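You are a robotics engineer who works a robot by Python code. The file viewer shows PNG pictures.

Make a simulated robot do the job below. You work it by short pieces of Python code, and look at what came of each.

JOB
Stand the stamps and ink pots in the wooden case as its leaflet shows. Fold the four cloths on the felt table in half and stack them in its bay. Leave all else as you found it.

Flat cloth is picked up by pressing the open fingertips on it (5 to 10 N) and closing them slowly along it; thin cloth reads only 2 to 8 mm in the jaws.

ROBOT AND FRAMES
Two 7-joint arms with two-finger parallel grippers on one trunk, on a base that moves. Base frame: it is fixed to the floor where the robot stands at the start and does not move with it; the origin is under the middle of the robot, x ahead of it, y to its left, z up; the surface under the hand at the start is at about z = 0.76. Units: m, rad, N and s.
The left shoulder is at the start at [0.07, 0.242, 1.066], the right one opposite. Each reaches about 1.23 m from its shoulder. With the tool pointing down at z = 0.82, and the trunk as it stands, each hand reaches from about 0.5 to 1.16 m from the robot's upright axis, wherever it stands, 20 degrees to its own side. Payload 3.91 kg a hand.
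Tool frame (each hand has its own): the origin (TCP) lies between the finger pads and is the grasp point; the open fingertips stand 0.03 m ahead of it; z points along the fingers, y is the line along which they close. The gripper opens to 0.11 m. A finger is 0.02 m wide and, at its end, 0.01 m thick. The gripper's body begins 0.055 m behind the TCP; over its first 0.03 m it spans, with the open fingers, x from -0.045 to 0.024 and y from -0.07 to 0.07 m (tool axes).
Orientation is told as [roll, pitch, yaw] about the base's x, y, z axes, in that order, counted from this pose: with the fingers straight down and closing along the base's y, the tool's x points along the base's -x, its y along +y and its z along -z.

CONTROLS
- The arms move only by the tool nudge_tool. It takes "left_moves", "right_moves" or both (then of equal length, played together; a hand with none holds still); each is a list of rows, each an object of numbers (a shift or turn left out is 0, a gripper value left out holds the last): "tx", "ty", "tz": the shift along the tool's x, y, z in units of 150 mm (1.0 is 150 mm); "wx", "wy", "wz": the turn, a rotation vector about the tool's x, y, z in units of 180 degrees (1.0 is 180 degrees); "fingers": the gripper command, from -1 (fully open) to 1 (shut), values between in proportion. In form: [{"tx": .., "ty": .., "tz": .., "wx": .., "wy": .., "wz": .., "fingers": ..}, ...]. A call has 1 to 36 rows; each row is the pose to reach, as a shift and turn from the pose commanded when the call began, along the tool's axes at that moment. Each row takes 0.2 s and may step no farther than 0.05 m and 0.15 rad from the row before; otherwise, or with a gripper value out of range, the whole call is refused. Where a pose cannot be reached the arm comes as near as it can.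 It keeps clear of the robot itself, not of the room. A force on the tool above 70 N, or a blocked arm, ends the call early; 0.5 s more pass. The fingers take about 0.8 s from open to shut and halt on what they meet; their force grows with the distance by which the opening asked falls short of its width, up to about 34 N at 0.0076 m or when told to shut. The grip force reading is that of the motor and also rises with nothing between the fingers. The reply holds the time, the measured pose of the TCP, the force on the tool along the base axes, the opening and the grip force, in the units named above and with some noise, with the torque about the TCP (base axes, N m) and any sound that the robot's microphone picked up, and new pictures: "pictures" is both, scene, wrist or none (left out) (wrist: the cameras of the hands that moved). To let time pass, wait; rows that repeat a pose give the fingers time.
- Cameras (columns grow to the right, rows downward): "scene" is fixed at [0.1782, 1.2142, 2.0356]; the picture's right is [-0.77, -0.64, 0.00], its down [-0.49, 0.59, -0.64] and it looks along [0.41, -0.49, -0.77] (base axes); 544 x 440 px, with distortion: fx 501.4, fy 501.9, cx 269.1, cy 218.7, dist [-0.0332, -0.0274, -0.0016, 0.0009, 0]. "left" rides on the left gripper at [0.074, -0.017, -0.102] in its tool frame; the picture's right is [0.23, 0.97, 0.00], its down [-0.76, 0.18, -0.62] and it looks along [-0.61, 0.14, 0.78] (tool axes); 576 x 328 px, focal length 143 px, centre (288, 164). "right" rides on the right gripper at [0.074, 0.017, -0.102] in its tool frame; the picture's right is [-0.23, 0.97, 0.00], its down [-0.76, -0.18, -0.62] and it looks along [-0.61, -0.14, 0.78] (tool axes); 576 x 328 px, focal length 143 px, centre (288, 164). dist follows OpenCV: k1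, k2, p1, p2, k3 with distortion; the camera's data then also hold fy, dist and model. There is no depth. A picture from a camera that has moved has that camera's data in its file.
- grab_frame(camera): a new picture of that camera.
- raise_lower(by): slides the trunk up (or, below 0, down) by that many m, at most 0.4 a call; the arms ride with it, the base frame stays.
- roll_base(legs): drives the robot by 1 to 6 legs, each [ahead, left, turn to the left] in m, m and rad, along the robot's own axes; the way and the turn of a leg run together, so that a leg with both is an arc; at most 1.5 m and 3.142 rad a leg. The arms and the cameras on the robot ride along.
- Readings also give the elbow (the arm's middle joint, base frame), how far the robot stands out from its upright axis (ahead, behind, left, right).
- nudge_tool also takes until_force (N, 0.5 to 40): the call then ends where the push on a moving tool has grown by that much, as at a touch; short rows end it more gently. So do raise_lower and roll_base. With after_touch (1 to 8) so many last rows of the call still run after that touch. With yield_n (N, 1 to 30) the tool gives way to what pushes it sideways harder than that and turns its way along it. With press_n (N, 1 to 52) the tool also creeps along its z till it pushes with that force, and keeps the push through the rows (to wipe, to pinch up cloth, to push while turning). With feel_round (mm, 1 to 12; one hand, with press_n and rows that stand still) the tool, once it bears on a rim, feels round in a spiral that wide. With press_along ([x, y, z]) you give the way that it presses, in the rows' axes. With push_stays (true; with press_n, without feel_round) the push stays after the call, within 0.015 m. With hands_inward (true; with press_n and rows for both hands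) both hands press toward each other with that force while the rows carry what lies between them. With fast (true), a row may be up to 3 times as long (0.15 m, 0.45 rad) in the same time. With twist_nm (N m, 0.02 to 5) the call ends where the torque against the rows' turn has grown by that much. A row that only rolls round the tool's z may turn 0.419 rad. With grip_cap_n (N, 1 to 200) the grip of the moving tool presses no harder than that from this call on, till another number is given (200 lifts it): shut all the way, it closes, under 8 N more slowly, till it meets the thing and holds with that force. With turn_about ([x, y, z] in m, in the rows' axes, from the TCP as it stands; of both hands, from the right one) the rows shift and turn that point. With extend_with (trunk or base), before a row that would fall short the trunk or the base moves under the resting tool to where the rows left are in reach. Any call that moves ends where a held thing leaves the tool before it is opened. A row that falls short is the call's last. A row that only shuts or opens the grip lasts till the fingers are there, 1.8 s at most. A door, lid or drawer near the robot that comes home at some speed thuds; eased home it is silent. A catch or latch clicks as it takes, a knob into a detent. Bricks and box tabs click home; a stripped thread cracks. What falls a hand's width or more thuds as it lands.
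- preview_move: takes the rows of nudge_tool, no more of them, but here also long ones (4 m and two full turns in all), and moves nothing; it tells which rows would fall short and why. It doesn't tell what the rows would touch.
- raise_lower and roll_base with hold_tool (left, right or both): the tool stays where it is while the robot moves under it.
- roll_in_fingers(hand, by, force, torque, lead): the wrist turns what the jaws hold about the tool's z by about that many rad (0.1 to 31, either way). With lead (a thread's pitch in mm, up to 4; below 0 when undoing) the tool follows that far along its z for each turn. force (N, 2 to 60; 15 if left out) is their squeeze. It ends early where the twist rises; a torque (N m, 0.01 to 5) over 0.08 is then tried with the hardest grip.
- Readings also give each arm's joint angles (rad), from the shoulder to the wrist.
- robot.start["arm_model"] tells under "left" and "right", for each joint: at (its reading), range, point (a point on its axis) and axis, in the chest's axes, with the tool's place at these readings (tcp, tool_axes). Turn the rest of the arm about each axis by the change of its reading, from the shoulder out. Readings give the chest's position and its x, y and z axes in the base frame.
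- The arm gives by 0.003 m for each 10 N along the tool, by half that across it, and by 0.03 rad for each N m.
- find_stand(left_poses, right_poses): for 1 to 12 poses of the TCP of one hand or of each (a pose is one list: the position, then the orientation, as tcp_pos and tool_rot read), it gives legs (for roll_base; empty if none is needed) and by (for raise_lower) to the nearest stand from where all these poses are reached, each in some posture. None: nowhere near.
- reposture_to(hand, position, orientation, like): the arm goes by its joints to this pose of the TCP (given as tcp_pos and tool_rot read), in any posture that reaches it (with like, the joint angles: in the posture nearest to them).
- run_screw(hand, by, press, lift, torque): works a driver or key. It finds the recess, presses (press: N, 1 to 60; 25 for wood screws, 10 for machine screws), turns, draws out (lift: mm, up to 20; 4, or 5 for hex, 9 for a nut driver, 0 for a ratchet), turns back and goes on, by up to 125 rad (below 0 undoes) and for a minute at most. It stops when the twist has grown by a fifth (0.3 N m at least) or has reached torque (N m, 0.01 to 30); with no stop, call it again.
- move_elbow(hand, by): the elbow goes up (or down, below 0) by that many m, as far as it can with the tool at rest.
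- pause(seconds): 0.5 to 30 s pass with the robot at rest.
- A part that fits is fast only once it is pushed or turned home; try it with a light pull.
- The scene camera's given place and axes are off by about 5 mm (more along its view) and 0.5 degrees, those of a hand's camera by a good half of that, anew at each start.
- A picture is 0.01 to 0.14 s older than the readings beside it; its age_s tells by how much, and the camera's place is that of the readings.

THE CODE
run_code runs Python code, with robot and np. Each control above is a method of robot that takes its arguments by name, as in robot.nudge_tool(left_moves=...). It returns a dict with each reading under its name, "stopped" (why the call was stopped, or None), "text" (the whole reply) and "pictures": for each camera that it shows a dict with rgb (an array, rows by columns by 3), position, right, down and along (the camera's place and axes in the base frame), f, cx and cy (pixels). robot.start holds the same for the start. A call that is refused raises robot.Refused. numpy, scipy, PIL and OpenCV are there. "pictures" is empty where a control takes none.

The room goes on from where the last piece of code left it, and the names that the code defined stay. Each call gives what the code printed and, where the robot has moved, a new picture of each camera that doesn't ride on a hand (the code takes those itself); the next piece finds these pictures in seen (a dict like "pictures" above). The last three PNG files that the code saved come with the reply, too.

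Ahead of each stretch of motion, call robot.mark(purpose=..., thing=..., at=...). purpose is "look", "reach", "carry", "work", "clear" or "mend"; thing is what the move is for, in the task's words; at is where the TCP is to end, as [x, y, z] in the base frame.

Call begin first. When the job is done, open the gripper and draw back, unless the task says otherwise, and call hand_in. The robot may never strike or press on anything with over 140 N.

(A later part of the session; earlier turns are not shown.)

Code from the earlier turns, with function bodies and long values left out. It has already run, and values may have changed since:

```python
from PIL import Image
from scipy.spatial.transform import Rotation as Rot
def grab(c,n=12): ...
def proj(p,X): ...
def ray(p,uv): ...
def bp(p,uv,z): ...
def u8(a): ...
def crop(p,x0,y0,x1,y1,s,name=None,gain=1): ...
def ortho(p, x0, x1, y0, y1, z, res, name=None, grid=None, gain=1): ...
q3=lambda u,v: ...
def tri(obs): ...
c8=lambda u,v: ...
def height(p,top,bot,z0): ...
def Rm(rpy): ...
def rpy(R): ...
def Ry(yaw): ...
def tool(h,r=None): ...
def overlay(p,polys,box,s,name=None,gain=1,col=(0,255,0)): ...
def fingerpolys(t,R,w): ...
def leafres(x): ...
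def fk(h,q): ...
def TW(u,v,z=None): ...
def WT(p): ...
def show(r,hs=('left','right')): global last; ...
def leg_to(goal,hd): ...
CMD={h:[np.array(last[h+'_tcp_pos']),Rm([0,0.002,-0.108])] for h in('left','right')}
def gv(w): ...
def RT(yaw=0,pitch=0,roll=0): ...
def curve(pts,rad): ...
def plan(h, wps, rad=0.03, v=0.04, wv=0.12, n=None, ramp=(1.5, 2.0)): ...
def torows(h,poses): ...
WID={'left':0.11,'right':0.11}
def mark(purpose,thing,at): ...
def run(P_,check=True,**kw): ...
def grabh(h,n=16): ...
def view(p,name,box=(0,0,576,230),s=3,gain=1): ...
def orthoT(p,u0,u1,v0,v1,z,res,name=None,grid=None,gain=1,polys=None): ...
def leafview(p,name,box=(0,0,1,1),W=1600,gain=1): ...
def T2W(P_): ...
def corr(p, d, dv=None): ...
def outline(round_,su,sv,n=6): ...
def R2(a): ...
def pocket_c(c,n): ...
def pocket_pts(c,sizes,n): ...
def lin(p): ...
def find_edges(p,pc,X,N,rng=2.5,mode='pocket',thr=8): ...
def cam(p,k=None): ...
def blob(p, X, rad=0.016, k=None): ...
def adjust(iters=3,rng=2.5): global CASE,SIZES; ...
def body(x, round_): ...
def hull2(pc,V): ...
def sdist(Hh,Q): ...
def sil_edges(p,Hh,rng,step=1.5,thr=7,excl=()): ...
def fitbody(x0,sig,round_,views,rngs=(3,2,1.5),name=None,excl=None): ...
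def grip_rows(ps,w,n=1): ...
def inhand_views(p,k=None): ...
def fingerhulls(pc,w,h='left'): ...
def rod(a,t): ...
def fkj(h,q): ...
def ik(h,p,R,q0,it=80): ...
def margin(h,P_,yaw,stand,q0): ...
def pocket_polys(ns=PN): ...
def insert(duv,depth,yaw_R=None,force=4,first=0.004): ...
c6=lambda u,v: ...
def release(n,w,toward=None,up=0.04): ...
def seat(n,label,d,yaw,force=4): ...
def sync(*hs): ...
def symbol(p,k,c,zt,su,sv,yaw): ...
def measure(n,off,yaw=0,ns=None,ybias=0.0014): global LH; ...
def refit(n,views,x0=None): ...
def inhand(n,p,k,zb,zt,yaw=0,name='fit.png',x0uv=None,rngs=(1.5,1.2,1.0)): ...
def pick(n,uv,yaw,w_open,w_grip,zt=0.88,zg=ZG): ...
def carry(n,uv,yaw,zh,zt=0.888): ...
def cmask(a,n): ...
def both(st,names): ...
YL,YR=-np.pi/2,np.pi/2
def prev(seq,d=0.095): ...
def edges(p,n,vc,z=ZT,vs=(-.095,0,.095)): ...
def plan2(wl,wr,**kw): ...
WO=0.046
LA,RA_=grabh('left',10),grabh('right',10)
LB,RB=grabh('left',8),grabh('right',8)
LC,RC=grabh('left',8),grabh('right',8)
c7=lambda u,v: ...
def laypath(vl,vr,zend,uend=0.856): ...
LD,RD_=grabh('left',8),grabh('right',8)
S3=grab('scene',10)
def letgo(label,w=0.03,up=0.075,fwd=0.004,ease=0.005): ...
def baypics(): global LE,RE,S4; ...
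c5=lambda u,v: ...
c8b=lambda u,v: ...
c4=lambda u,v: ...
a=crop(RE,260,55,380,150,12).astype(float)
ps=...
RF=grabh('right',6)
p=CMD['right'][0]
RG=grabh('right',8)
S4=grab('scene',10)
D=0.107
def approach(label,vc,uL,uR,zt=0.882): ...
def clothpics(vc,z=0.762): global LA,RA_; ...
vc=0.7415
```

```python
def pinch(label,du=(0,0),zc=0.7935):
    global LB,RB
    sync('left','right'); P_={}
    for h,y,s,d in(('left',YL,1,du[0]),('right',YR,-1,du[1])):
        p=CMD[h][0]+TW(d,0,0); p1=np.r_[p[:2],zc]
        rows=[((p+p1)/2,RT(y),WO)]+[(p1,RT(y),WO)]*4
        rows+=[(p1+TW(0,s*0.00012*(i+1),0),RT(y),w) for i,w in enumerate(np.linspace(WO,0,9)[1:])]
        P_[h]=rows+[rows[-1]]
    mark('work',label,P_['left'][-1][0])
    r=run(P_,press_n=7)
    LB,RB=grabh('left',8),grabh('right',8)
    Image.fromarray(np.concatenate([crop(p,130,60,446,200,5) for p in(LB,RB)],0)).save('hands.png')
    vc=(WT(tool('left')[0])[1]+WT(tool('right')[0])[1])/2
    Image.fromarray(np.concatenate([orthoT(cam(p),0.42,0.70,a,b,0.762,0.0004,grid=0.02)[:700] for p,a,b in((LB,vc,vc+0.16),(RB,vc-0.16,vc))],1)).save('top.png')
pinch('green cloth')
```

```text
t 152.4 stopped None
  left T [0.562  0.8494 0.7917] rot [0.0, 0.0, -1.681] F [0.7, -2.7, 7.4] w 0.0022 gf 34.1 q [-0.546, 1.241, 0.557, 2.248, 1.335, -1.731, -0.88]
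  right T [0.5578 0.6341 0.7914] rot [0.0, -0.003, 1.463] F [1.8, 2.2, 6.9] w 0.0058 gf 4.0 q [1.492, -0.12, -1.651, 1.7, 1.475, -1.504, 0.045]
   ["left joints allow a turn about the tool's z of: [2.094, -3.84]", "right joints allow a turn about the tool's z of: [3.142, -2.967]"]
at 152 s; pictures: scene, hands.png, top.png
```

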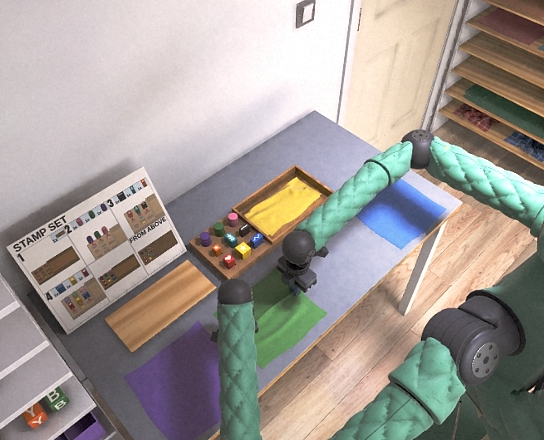

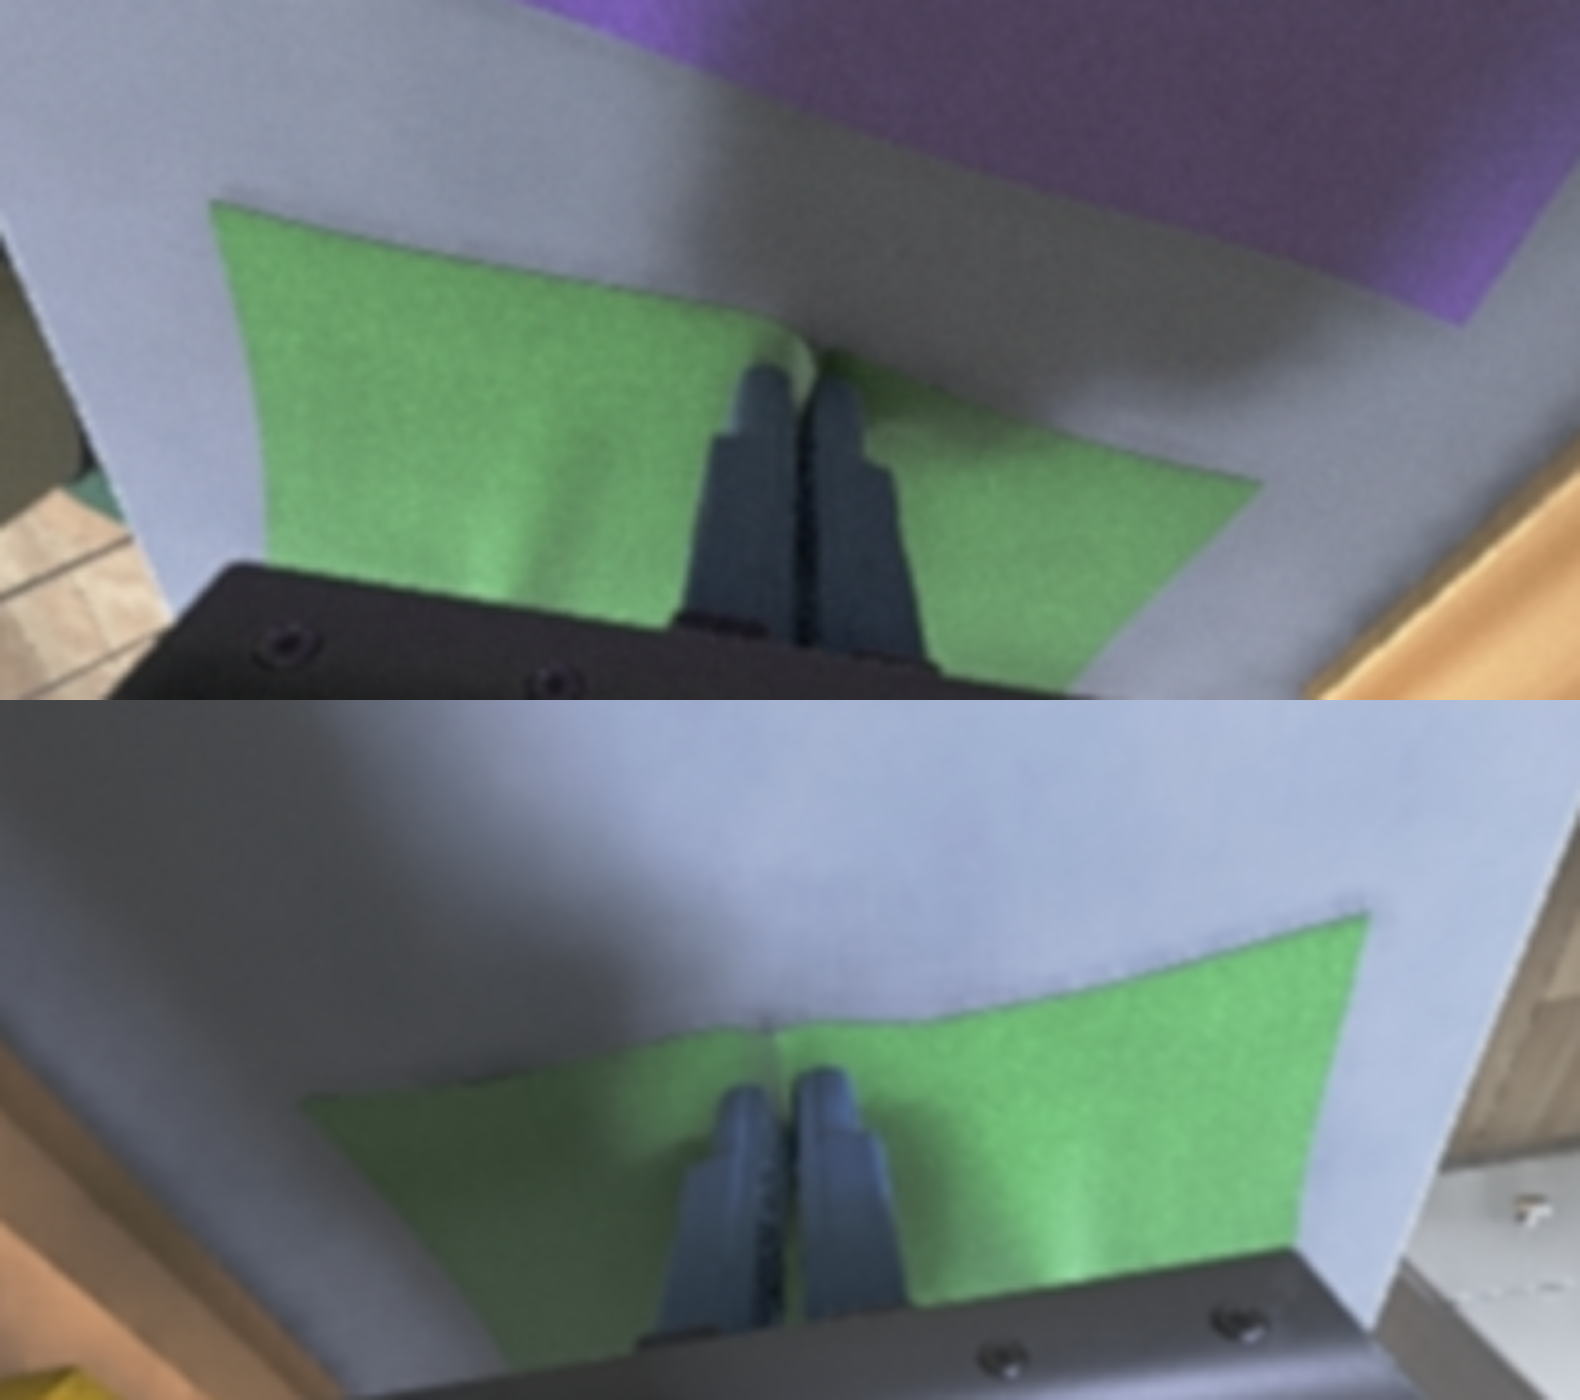

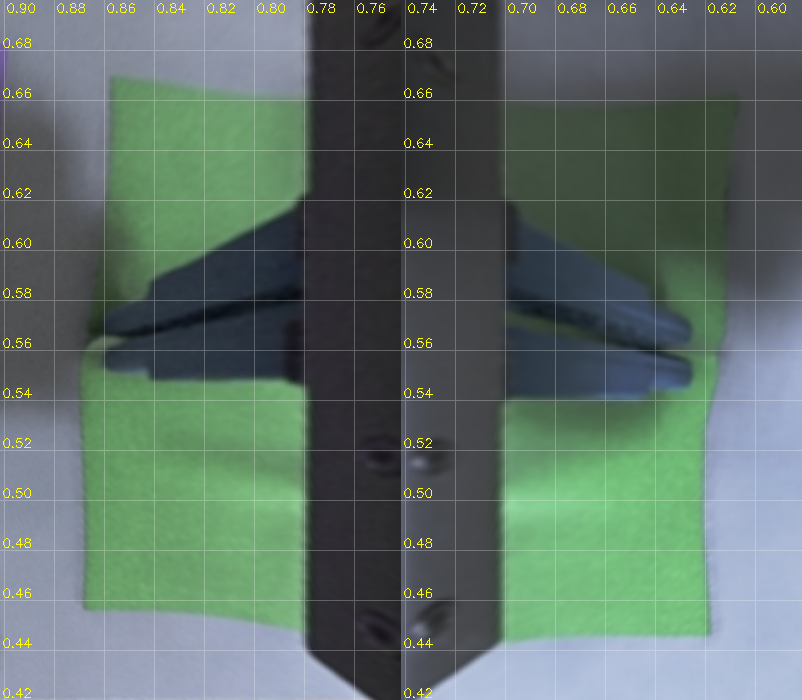

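```python
def torows(h,poses):
    p0,R0_=CMD[h]; rows=[]
    for p,R,w in poses:
        t=R0_.T@(p-p0)/0.15; rv=Rot.from_matrix(R0_.T@R).as_rotvec()/np.pi
        d=dict(tx=float(t[0]),ty=float(t[1]),tz=float(t[2]),wx=float(rv[0]),wy=float(rv[1]),wz=float(rv[2]))
        if w is not None and (w==0 or abs(w-WID[h])>1e-6 or any('fingers' in x for x in rows)): d['fingers']=gv(w)
        rows.append(d)
    return rows
def hangpics():
    global LC,RC,S3
    LC,RC=grabh('left',8),grabh('right',8); S3=grab('scene',8)
    Image.fromarray(np.concatenate([crop(p,200,50,376,190,5) for p in(LC,RC)],1)).save('hands.png')
    c=proj(cam(S3),(tool('left')[0]+tool('right')[0])/2).astype(int); crop(S3,max(c[0]-80,0),c[1]-60,c[0]+80,min(c[1]+80,440),7,'crop.png')
def lift(label,via=None,z=0.972,v=0.03):
    sync('left','right')
    pl,pr=WT(CMD['left'][0]),WT(CMD['right'][0]); hd=np.linalg.norm(pl[:2]-pr[:2])/2
    wl=[(TW(pl[0],pl[1],z),RT(YL),0.0)]; wr=[(TW(pr[0],pr[1],z),RT(YR),0.0)]
    if via is not None: wl.append((TW(via[0],via[1]+hd,z),None,None)); wr.append((TW(via[0],via[1]-hd,z),None,None))
    mark('work',label,wl[-1][0])
    P_=plan2(wl,wr,rad=0.05,v=v,ramp=(5,4))
    r=run(P_); return hd
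hd=lift('green cloth',(0.645,0.433)); hangpics()
```

```text
t 157.1 stopped None
  left T [0.6447 0.5406 0.9699] rot [-0.002, 0.0, -1.679] F [0.0, 0.0, -0.5] w 0.0022 gf 34.1 q [-0.714, 2.215, 0.756, 2.171, 1.927, -1.255, -0.375]
  right T [0.6441 0.3247 0.9692] rot [-0.004, 0.003, 1.463] F [0.2, 0.2, 0.0] w 0.0022 gf 34.1 q [1.623, 0.403, -1.436, 1.89, 1.653, -1.702, -0.286]
   err mm [-0.3196 -0.035  -2.1   ] rot [ 0.0002  0.002  -0.0002]
   err mm [-0.9486 -0.6106 -2.8   ] rot [-0.0034 -0.0037  0.0002]
   ["left joints allow a turn about the tool's z of: [2.618, -3.491]", "right joints allow a turn about the tool's z of: [3.316, -2.618]"]
at 158 s; pictures: scene, hands.png, crop.png
```

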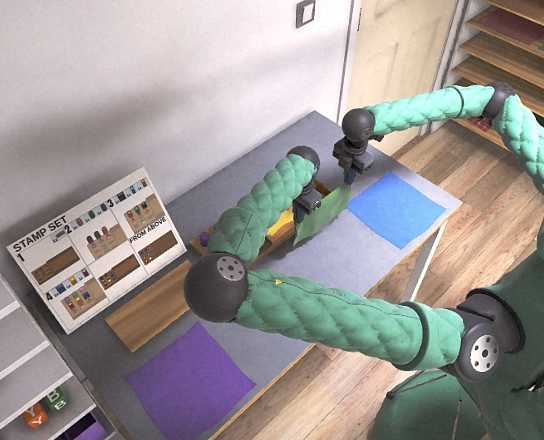

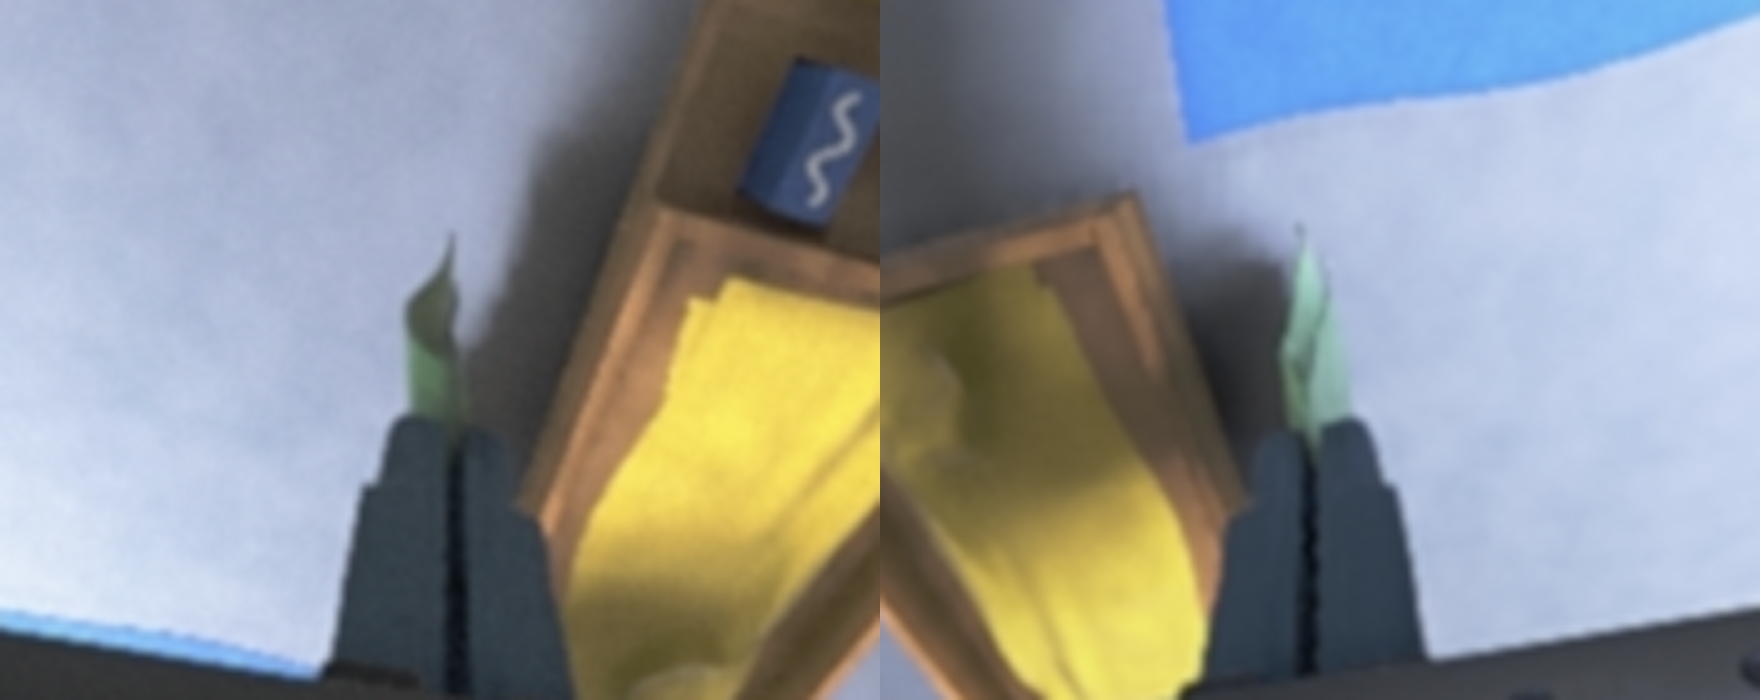

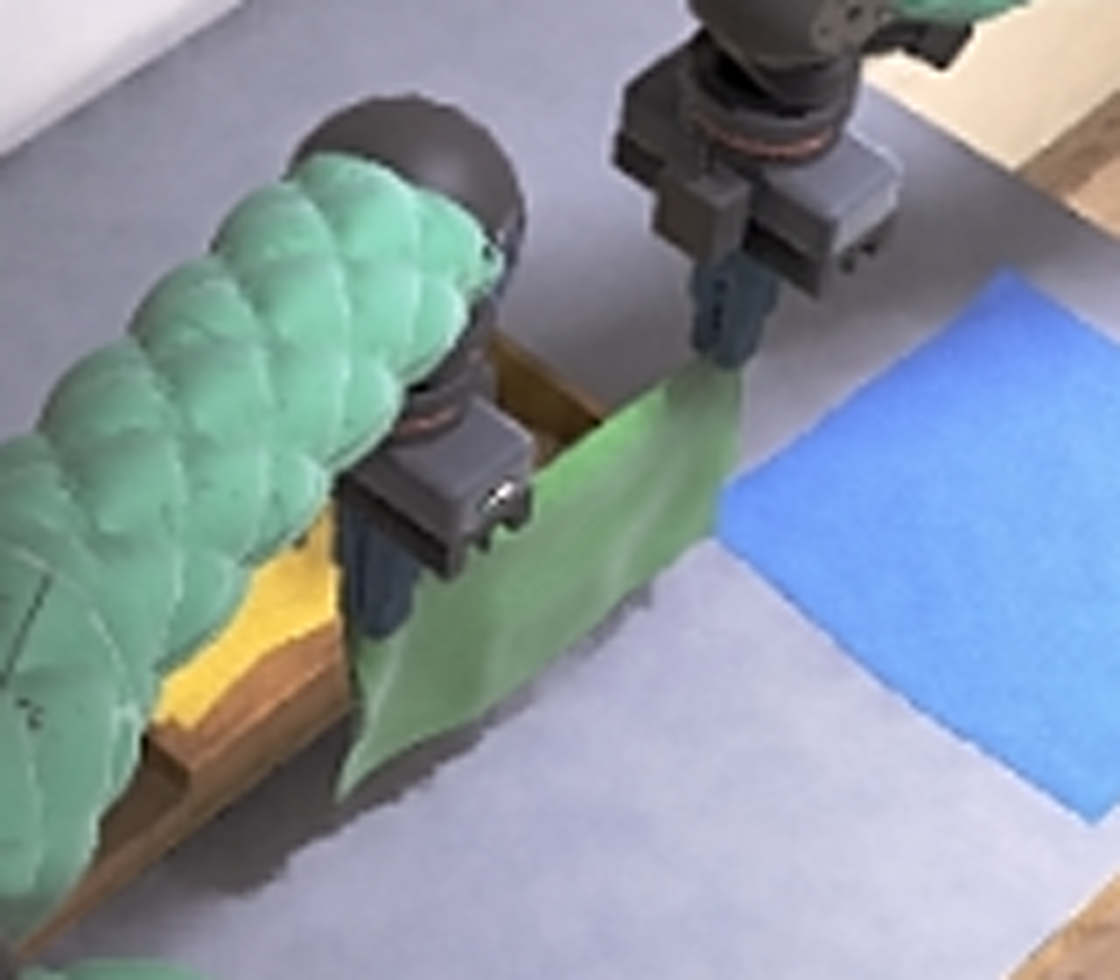

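```python
ch=lambda u,v:((u+.5)/5-.5+200,(v+.5)/5-.5+50)
a=WT(bp(cam(LC),ch(452,235),0.826)); b=WT(bp(cam(RC),ch(1302-880,228),0.826)); print(a,b,(a[1]+b[1])/2)
vm=0.433+np.clip(0.4325-(a[1]+b[1])/2,-0.004,0.004); print(vm)
def lay(label,vm,hd,zend,uend=0.856):
    sync('left','right')
    mark('carry',label,TW(uend,vm+hd,zend))
    r=run(laypath(vm+hd,vm-hd,zend,uend))
    global LD,RD_
    LD,RD_=grabh('left',8),grabh('right',8); S=grab('scene',8)
    Image.fromarray(np.concatenate([crop(p,150,60,426,200,5) for p in(LD,RD_)],0)).save('hands.png')
    crop(S,210,140,360,270,8,'crop.png')
lay('green cloth',vm,hd,0.820,0.858)
```

```text
[0.6447 0.5592 0.826 ] [0.6464 0.3025 0.826 ] 0.4308269113583456
0.4346730886416544
t 161.8 stopped None
  left T [0.8578 0.5418 0.8204] rot [-0.002, 0.0, -1.681] F [0.0, 0.2, 0.0] w 0.0022 gf 34.0 q [-1.08, 2.402, 0.757, 1.669, 1.911, -1.093, -0.661]
  right T [0.8578 0.3274 0.8203] rot [-0.002, 0.002, 1.463] F [-0.1, 0.2, 0.0] w 0.0022 gf 34.3 q [1.503, 0.199, -1.55, 1.309, 1.492, -1.553, -0.674]
   err mm [-0.2049 -0.5295  0.4   ] rot [ 0.0002  0.002  -0.0022]
   err mm [-0.1895  0.3729  0.3   ] rot [-0.0022 -0.0018  0.0002]
   ["left joints allow a turn about the tool's z of: [2.269, -3.665]", "right joints allow a turn about the tool's z of: [3.665, -2.269]"]
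at 162 s; pictures: scene, hands.png, crop.png
```

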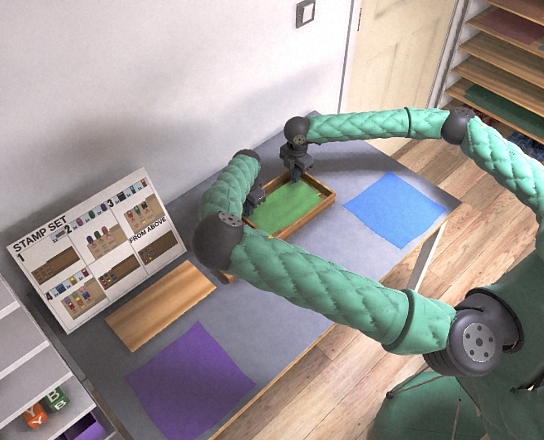

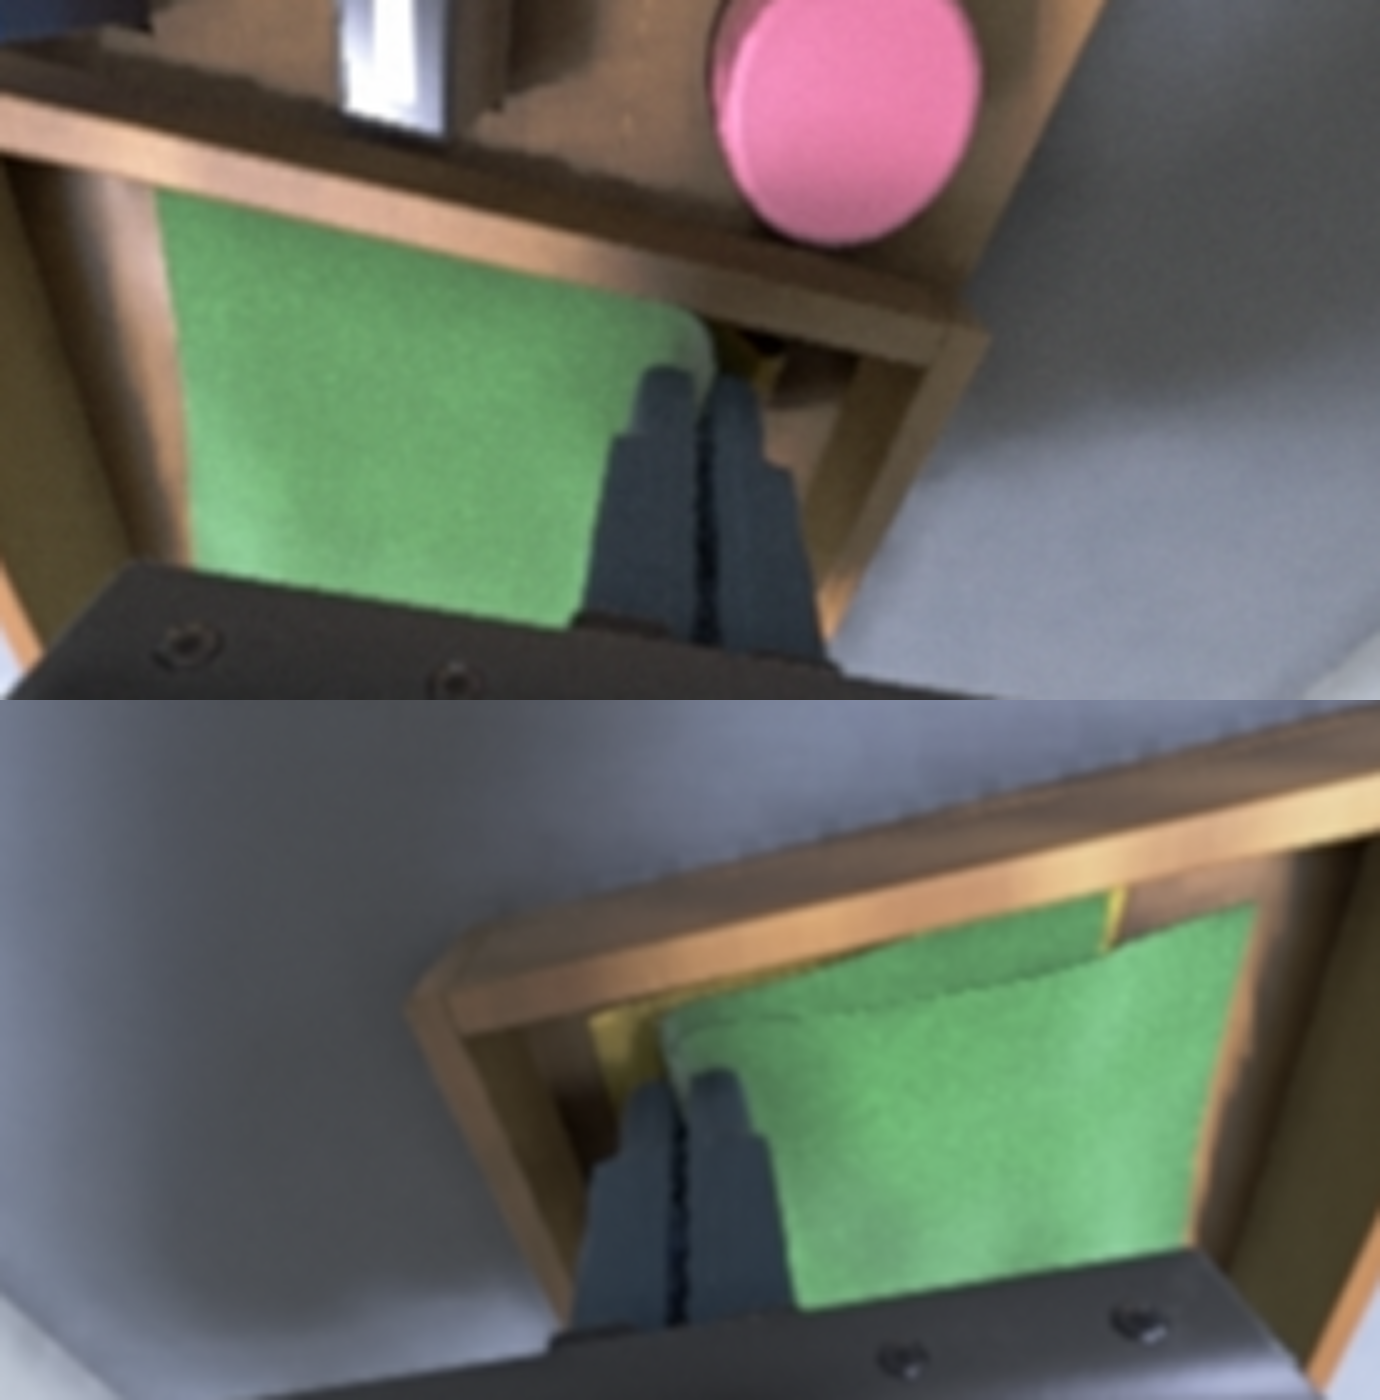

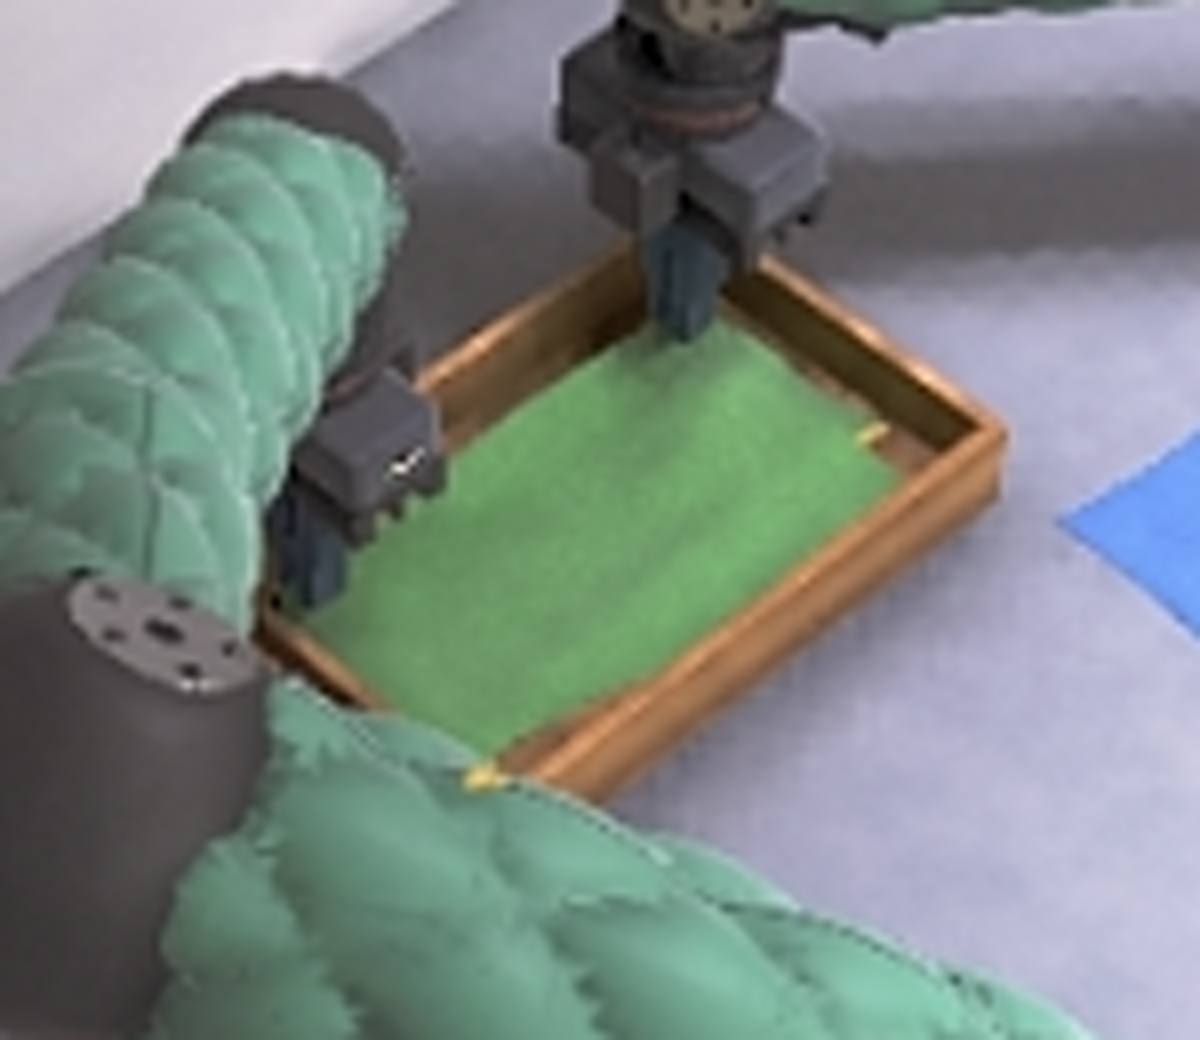

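```python
c5=lambda u,v:((u+.5)/5-.5+150,(v+.5)/5-.5+60)
X,e=tri([(cam(RD_),c5(1258,205)),(cam(grab('scene',4)),c8b(903,471))]); print('top corner',WT(X),e)
for z in(0.78,0.784): print(z,'top',WT(bp(cam(RD_),c5(1258,205),z)),'bottom edge',WT(bp(cam(RD_),c5(1108,192),z)),'left edge',WT(bp(cam(LD),c5(155,190),z)))
a=np.concatenate([orthoT(cam(p),0.70,0.91,a,b,0.783,0.00025,grid=0.02) for p,a,b in((LD,0.43,0.59),(RD_,0.27,0.43))],1).astype(float)
Image.fromarray(u8((a-40)*1.5)).save('top.png')
S=grab('scene',20); a=orthoT(cam(S),0.70,0.91,0.27,0.59,0.783,0.00025,grid=0.02).astype(float); Image.fromarray(u8((a-40)*1.4)).save('crop.png')
```

```text
top corner [0.74   0.3153 0.7776] [array([-0.6066,  0.5196]), array([ 0.1786, -0.0194])]
0.78 top [0.7411 0.3139 0.78  ] bottom edge [0.77   0.3047 0.78  ] left edge [0.7534 0.5598 0.78  ]
0.784 top [0.7438 0.3122 0.784 ] bottom edge [0.7719 0.3033 0.784 ] left edge [0.7559 0.5614 0.784 ]
at 162 s; pictures: top.png, crop.png
```

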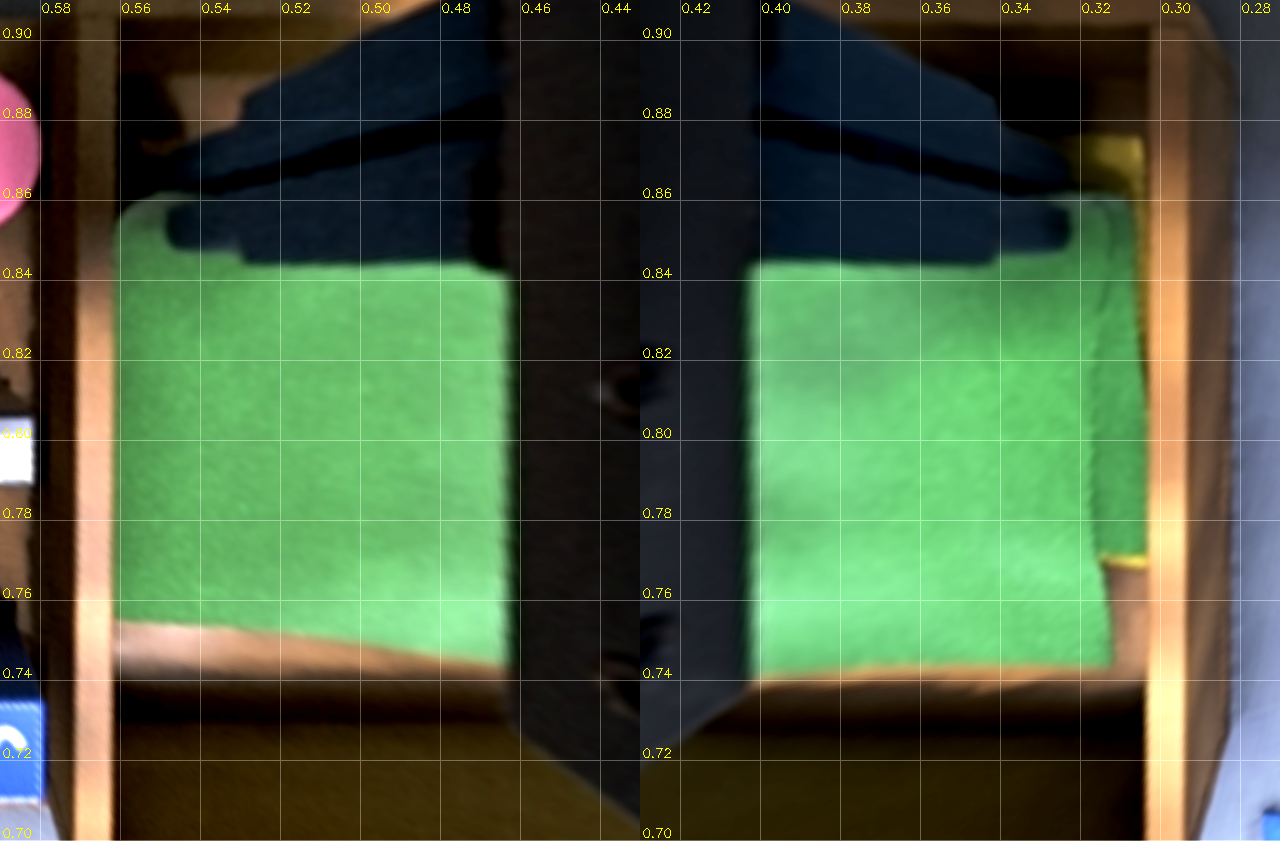

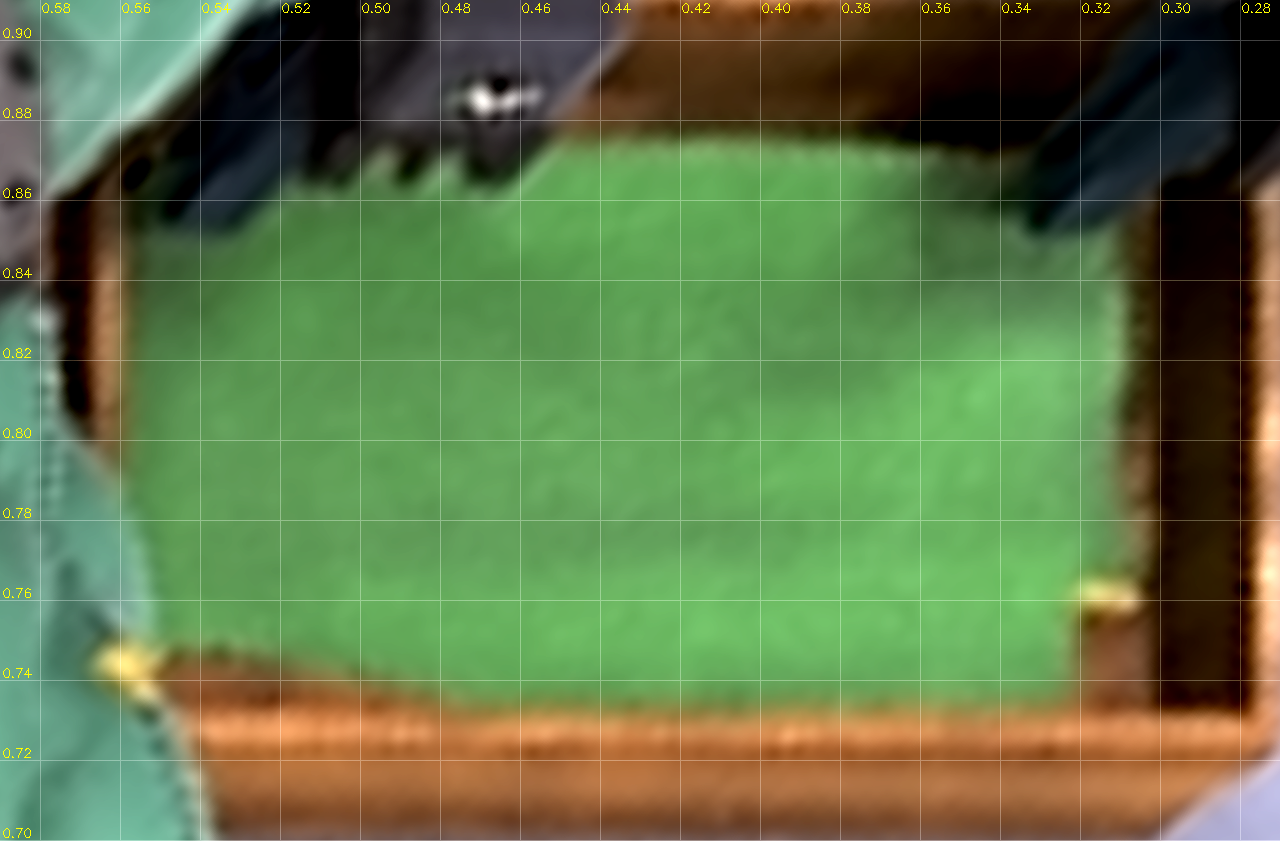

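```python
r=letgo('green cloth',w=0.028,up=0.055,fwd=0.005,ease=0.001)
def baypics(z=0.785):
    global LE,RE,S4
    LE,RE=grabh('left',10),grabh('right',10); S4=grab('scene',12)
    a=np.concatenate([orthoT(cam(p),0.70,0.91,a,b,z,0.00025,grid=0.02) for p,a,b in((LE,0.42,0.59),(RE,0.27,0.44))],1).astype(float)
    Image.fromarray(u8((a-20)*1.3)).save('top.png')
    Image.fromarray(np.concatenate([crop(p,150,50,426,200,5,gain=1.15) for p in(LE,RE)],0)).save('hands.png')
    crop(S4,210,140,360,270,8,'crop.png')
baypics()
```

```text
t 164.2 stopped None
  left T [0.8634 0.5421 0.8757] rot [-0.003, -0.002, -1.681] F [0.1, 0.0, -0.3] w 0.0284 gf 0.2 q [-1.03, 2.391, 0.791, 1.658, 1.946, -1.169, -0.684]
  right T [0.8634 0.3276 0.8749] rot [0.0, 0.004, 1.463] F [-0.3, 0.1, -0.5] w 0.0281 gf 0.1 q [1.553, 0.194, -1.522, 1.295, 1.529, -1.604, -0.681]
   err mm [0.5997 0.3054 0.3   ] rot [-0.0017  0.0024 -0.0013]
   err mm [ 0.6105  0.206  -0.4   ] rot [-0.0031  0.0011  0.0001]
   ["left joints allow a turn about the tool's z of: [2.269, -3.84]", "right joints allow a turn about the tool's z of: [3.665, -2.269]"]
at 164 s; pictures: scene, top.png, hands.png, crop.png
```

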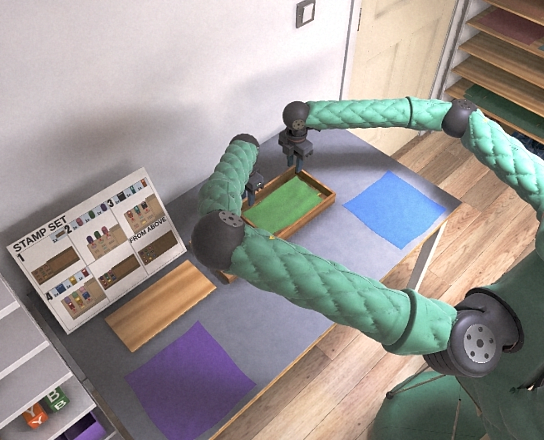

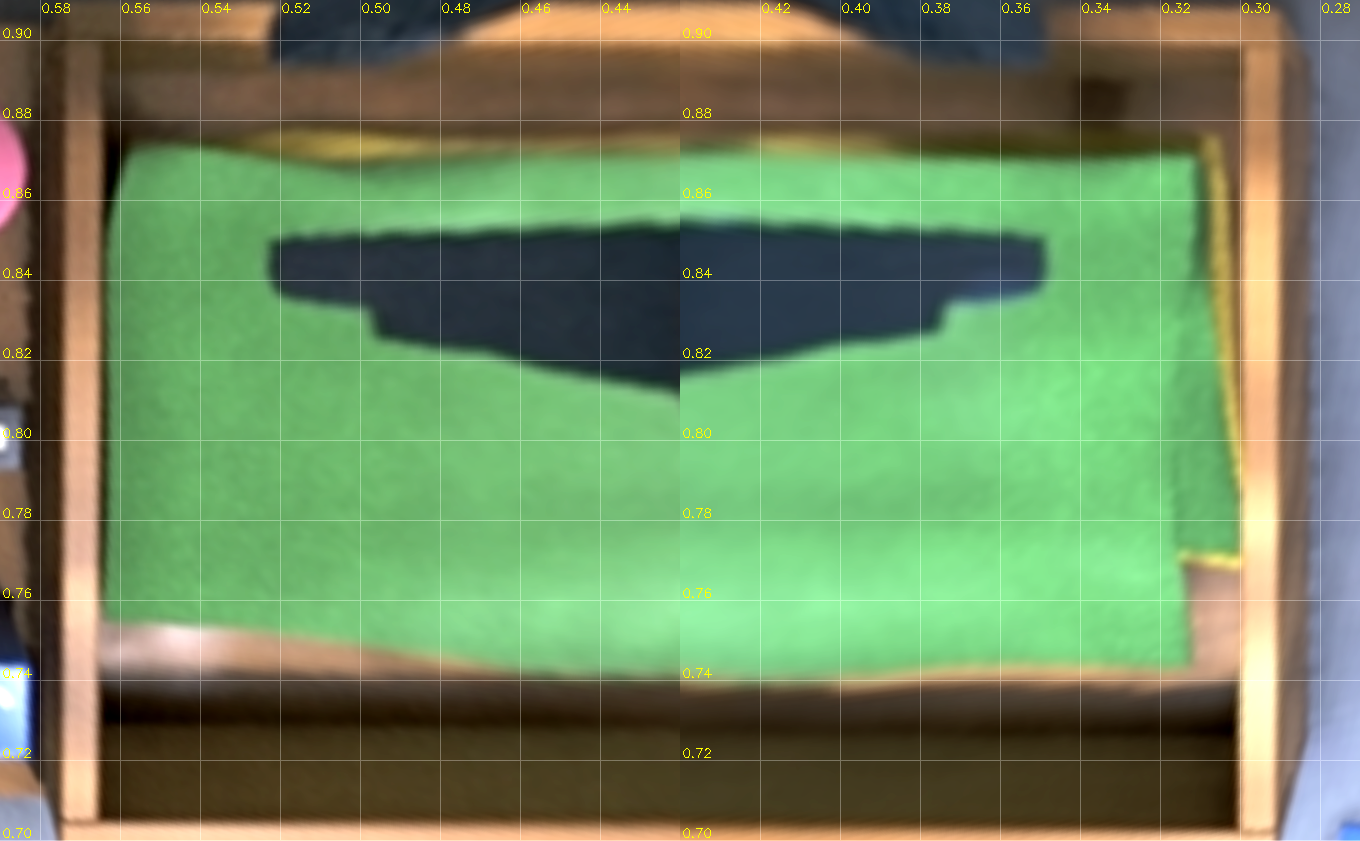

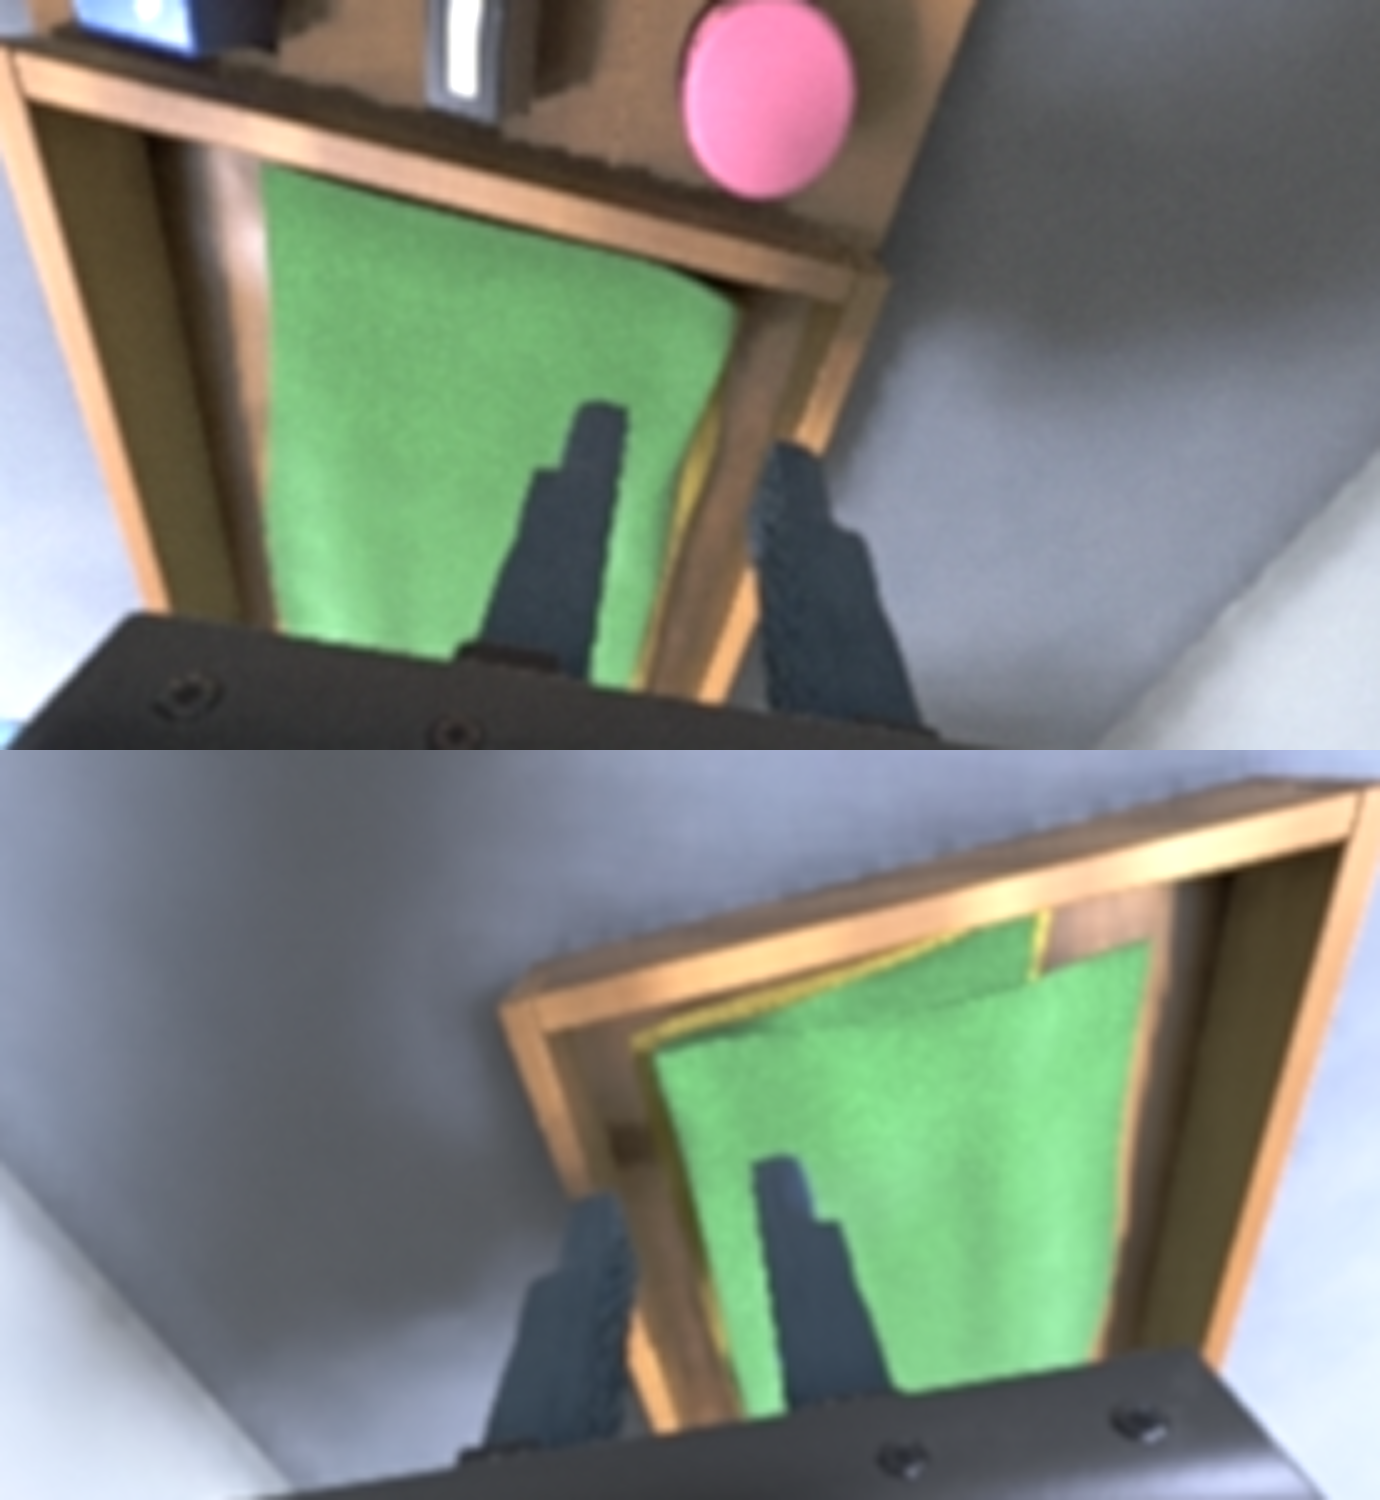

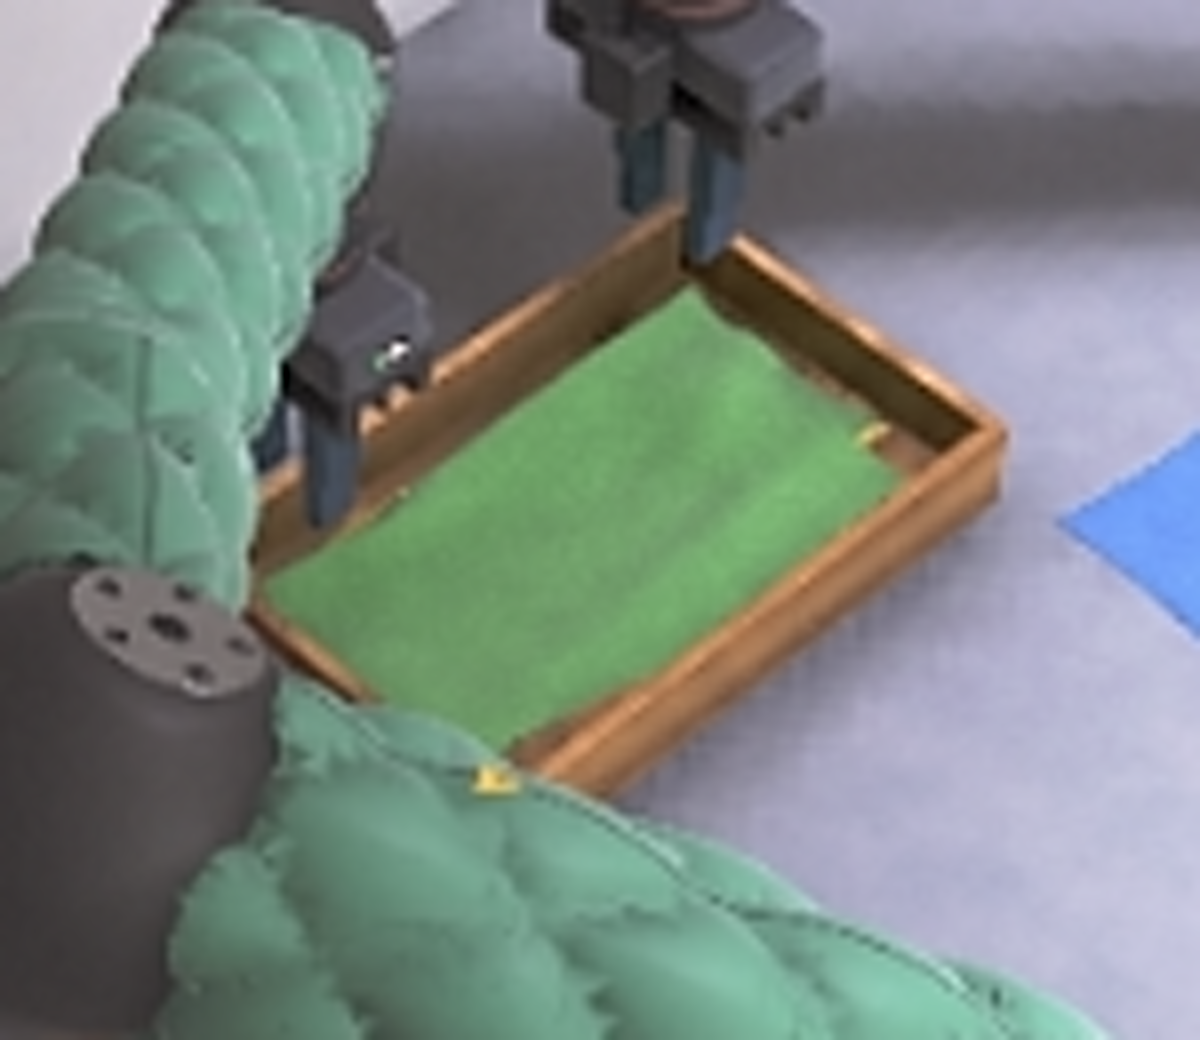

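```python
sync('left','right')
mark('mend','green cloth',TW(0.862,0.333,0.8155))
ps=plan('right',[(TW(0.840,0.333,0.835),None,0.004),(TW(0.840,0.333,0.8155),None,None)],v=0.014,rad=0.01,ramp=(1,2.5))
ps+=[(TW(0.840+d,0.333,0.8155),ps[-1][1],0.004) for d in(0.003,0.007,0.009)]
r=run({'right':ps})
def rtop(name='top.png',z=0.783):
    p=grabh('right',10); a=orthoT(cam(p),0.71,0.91,0.28,0.44,z,0.0002,grid=0.02).astype(float); return u8((a-20)*1.3)
a=np.concatenate([u8((orthoT(cam(RE),0.71,0.91,0.28,0.44,0.783,0.0002,grid=0.02).astype(float)-20)*1.3),rtop()],1); Image.fromarray(a).save('top.png')
crop(grab('scene',8),210,140,360,270,8,'crop.png');
```

```text
t 166.6 stopped None
  right T [0.8488 0.333  0.8156] rot [0.002, 0.005, 1.464] F [-0.4, -0.1, 0.0] w 0.0043 gf 0.2 q [1.496, 0.201, -1.552, 1.33, 1.487, -1.553, -0.653]
   err mm [-0.1525  0.0378  0.1   ] rot [-0.0026  0.0028  0.0011]
   ["right joints allow a turn about the tool's z of: [3.665, -2.269]"]
at 167 s; pictures: scene, top.png, crop.png
```

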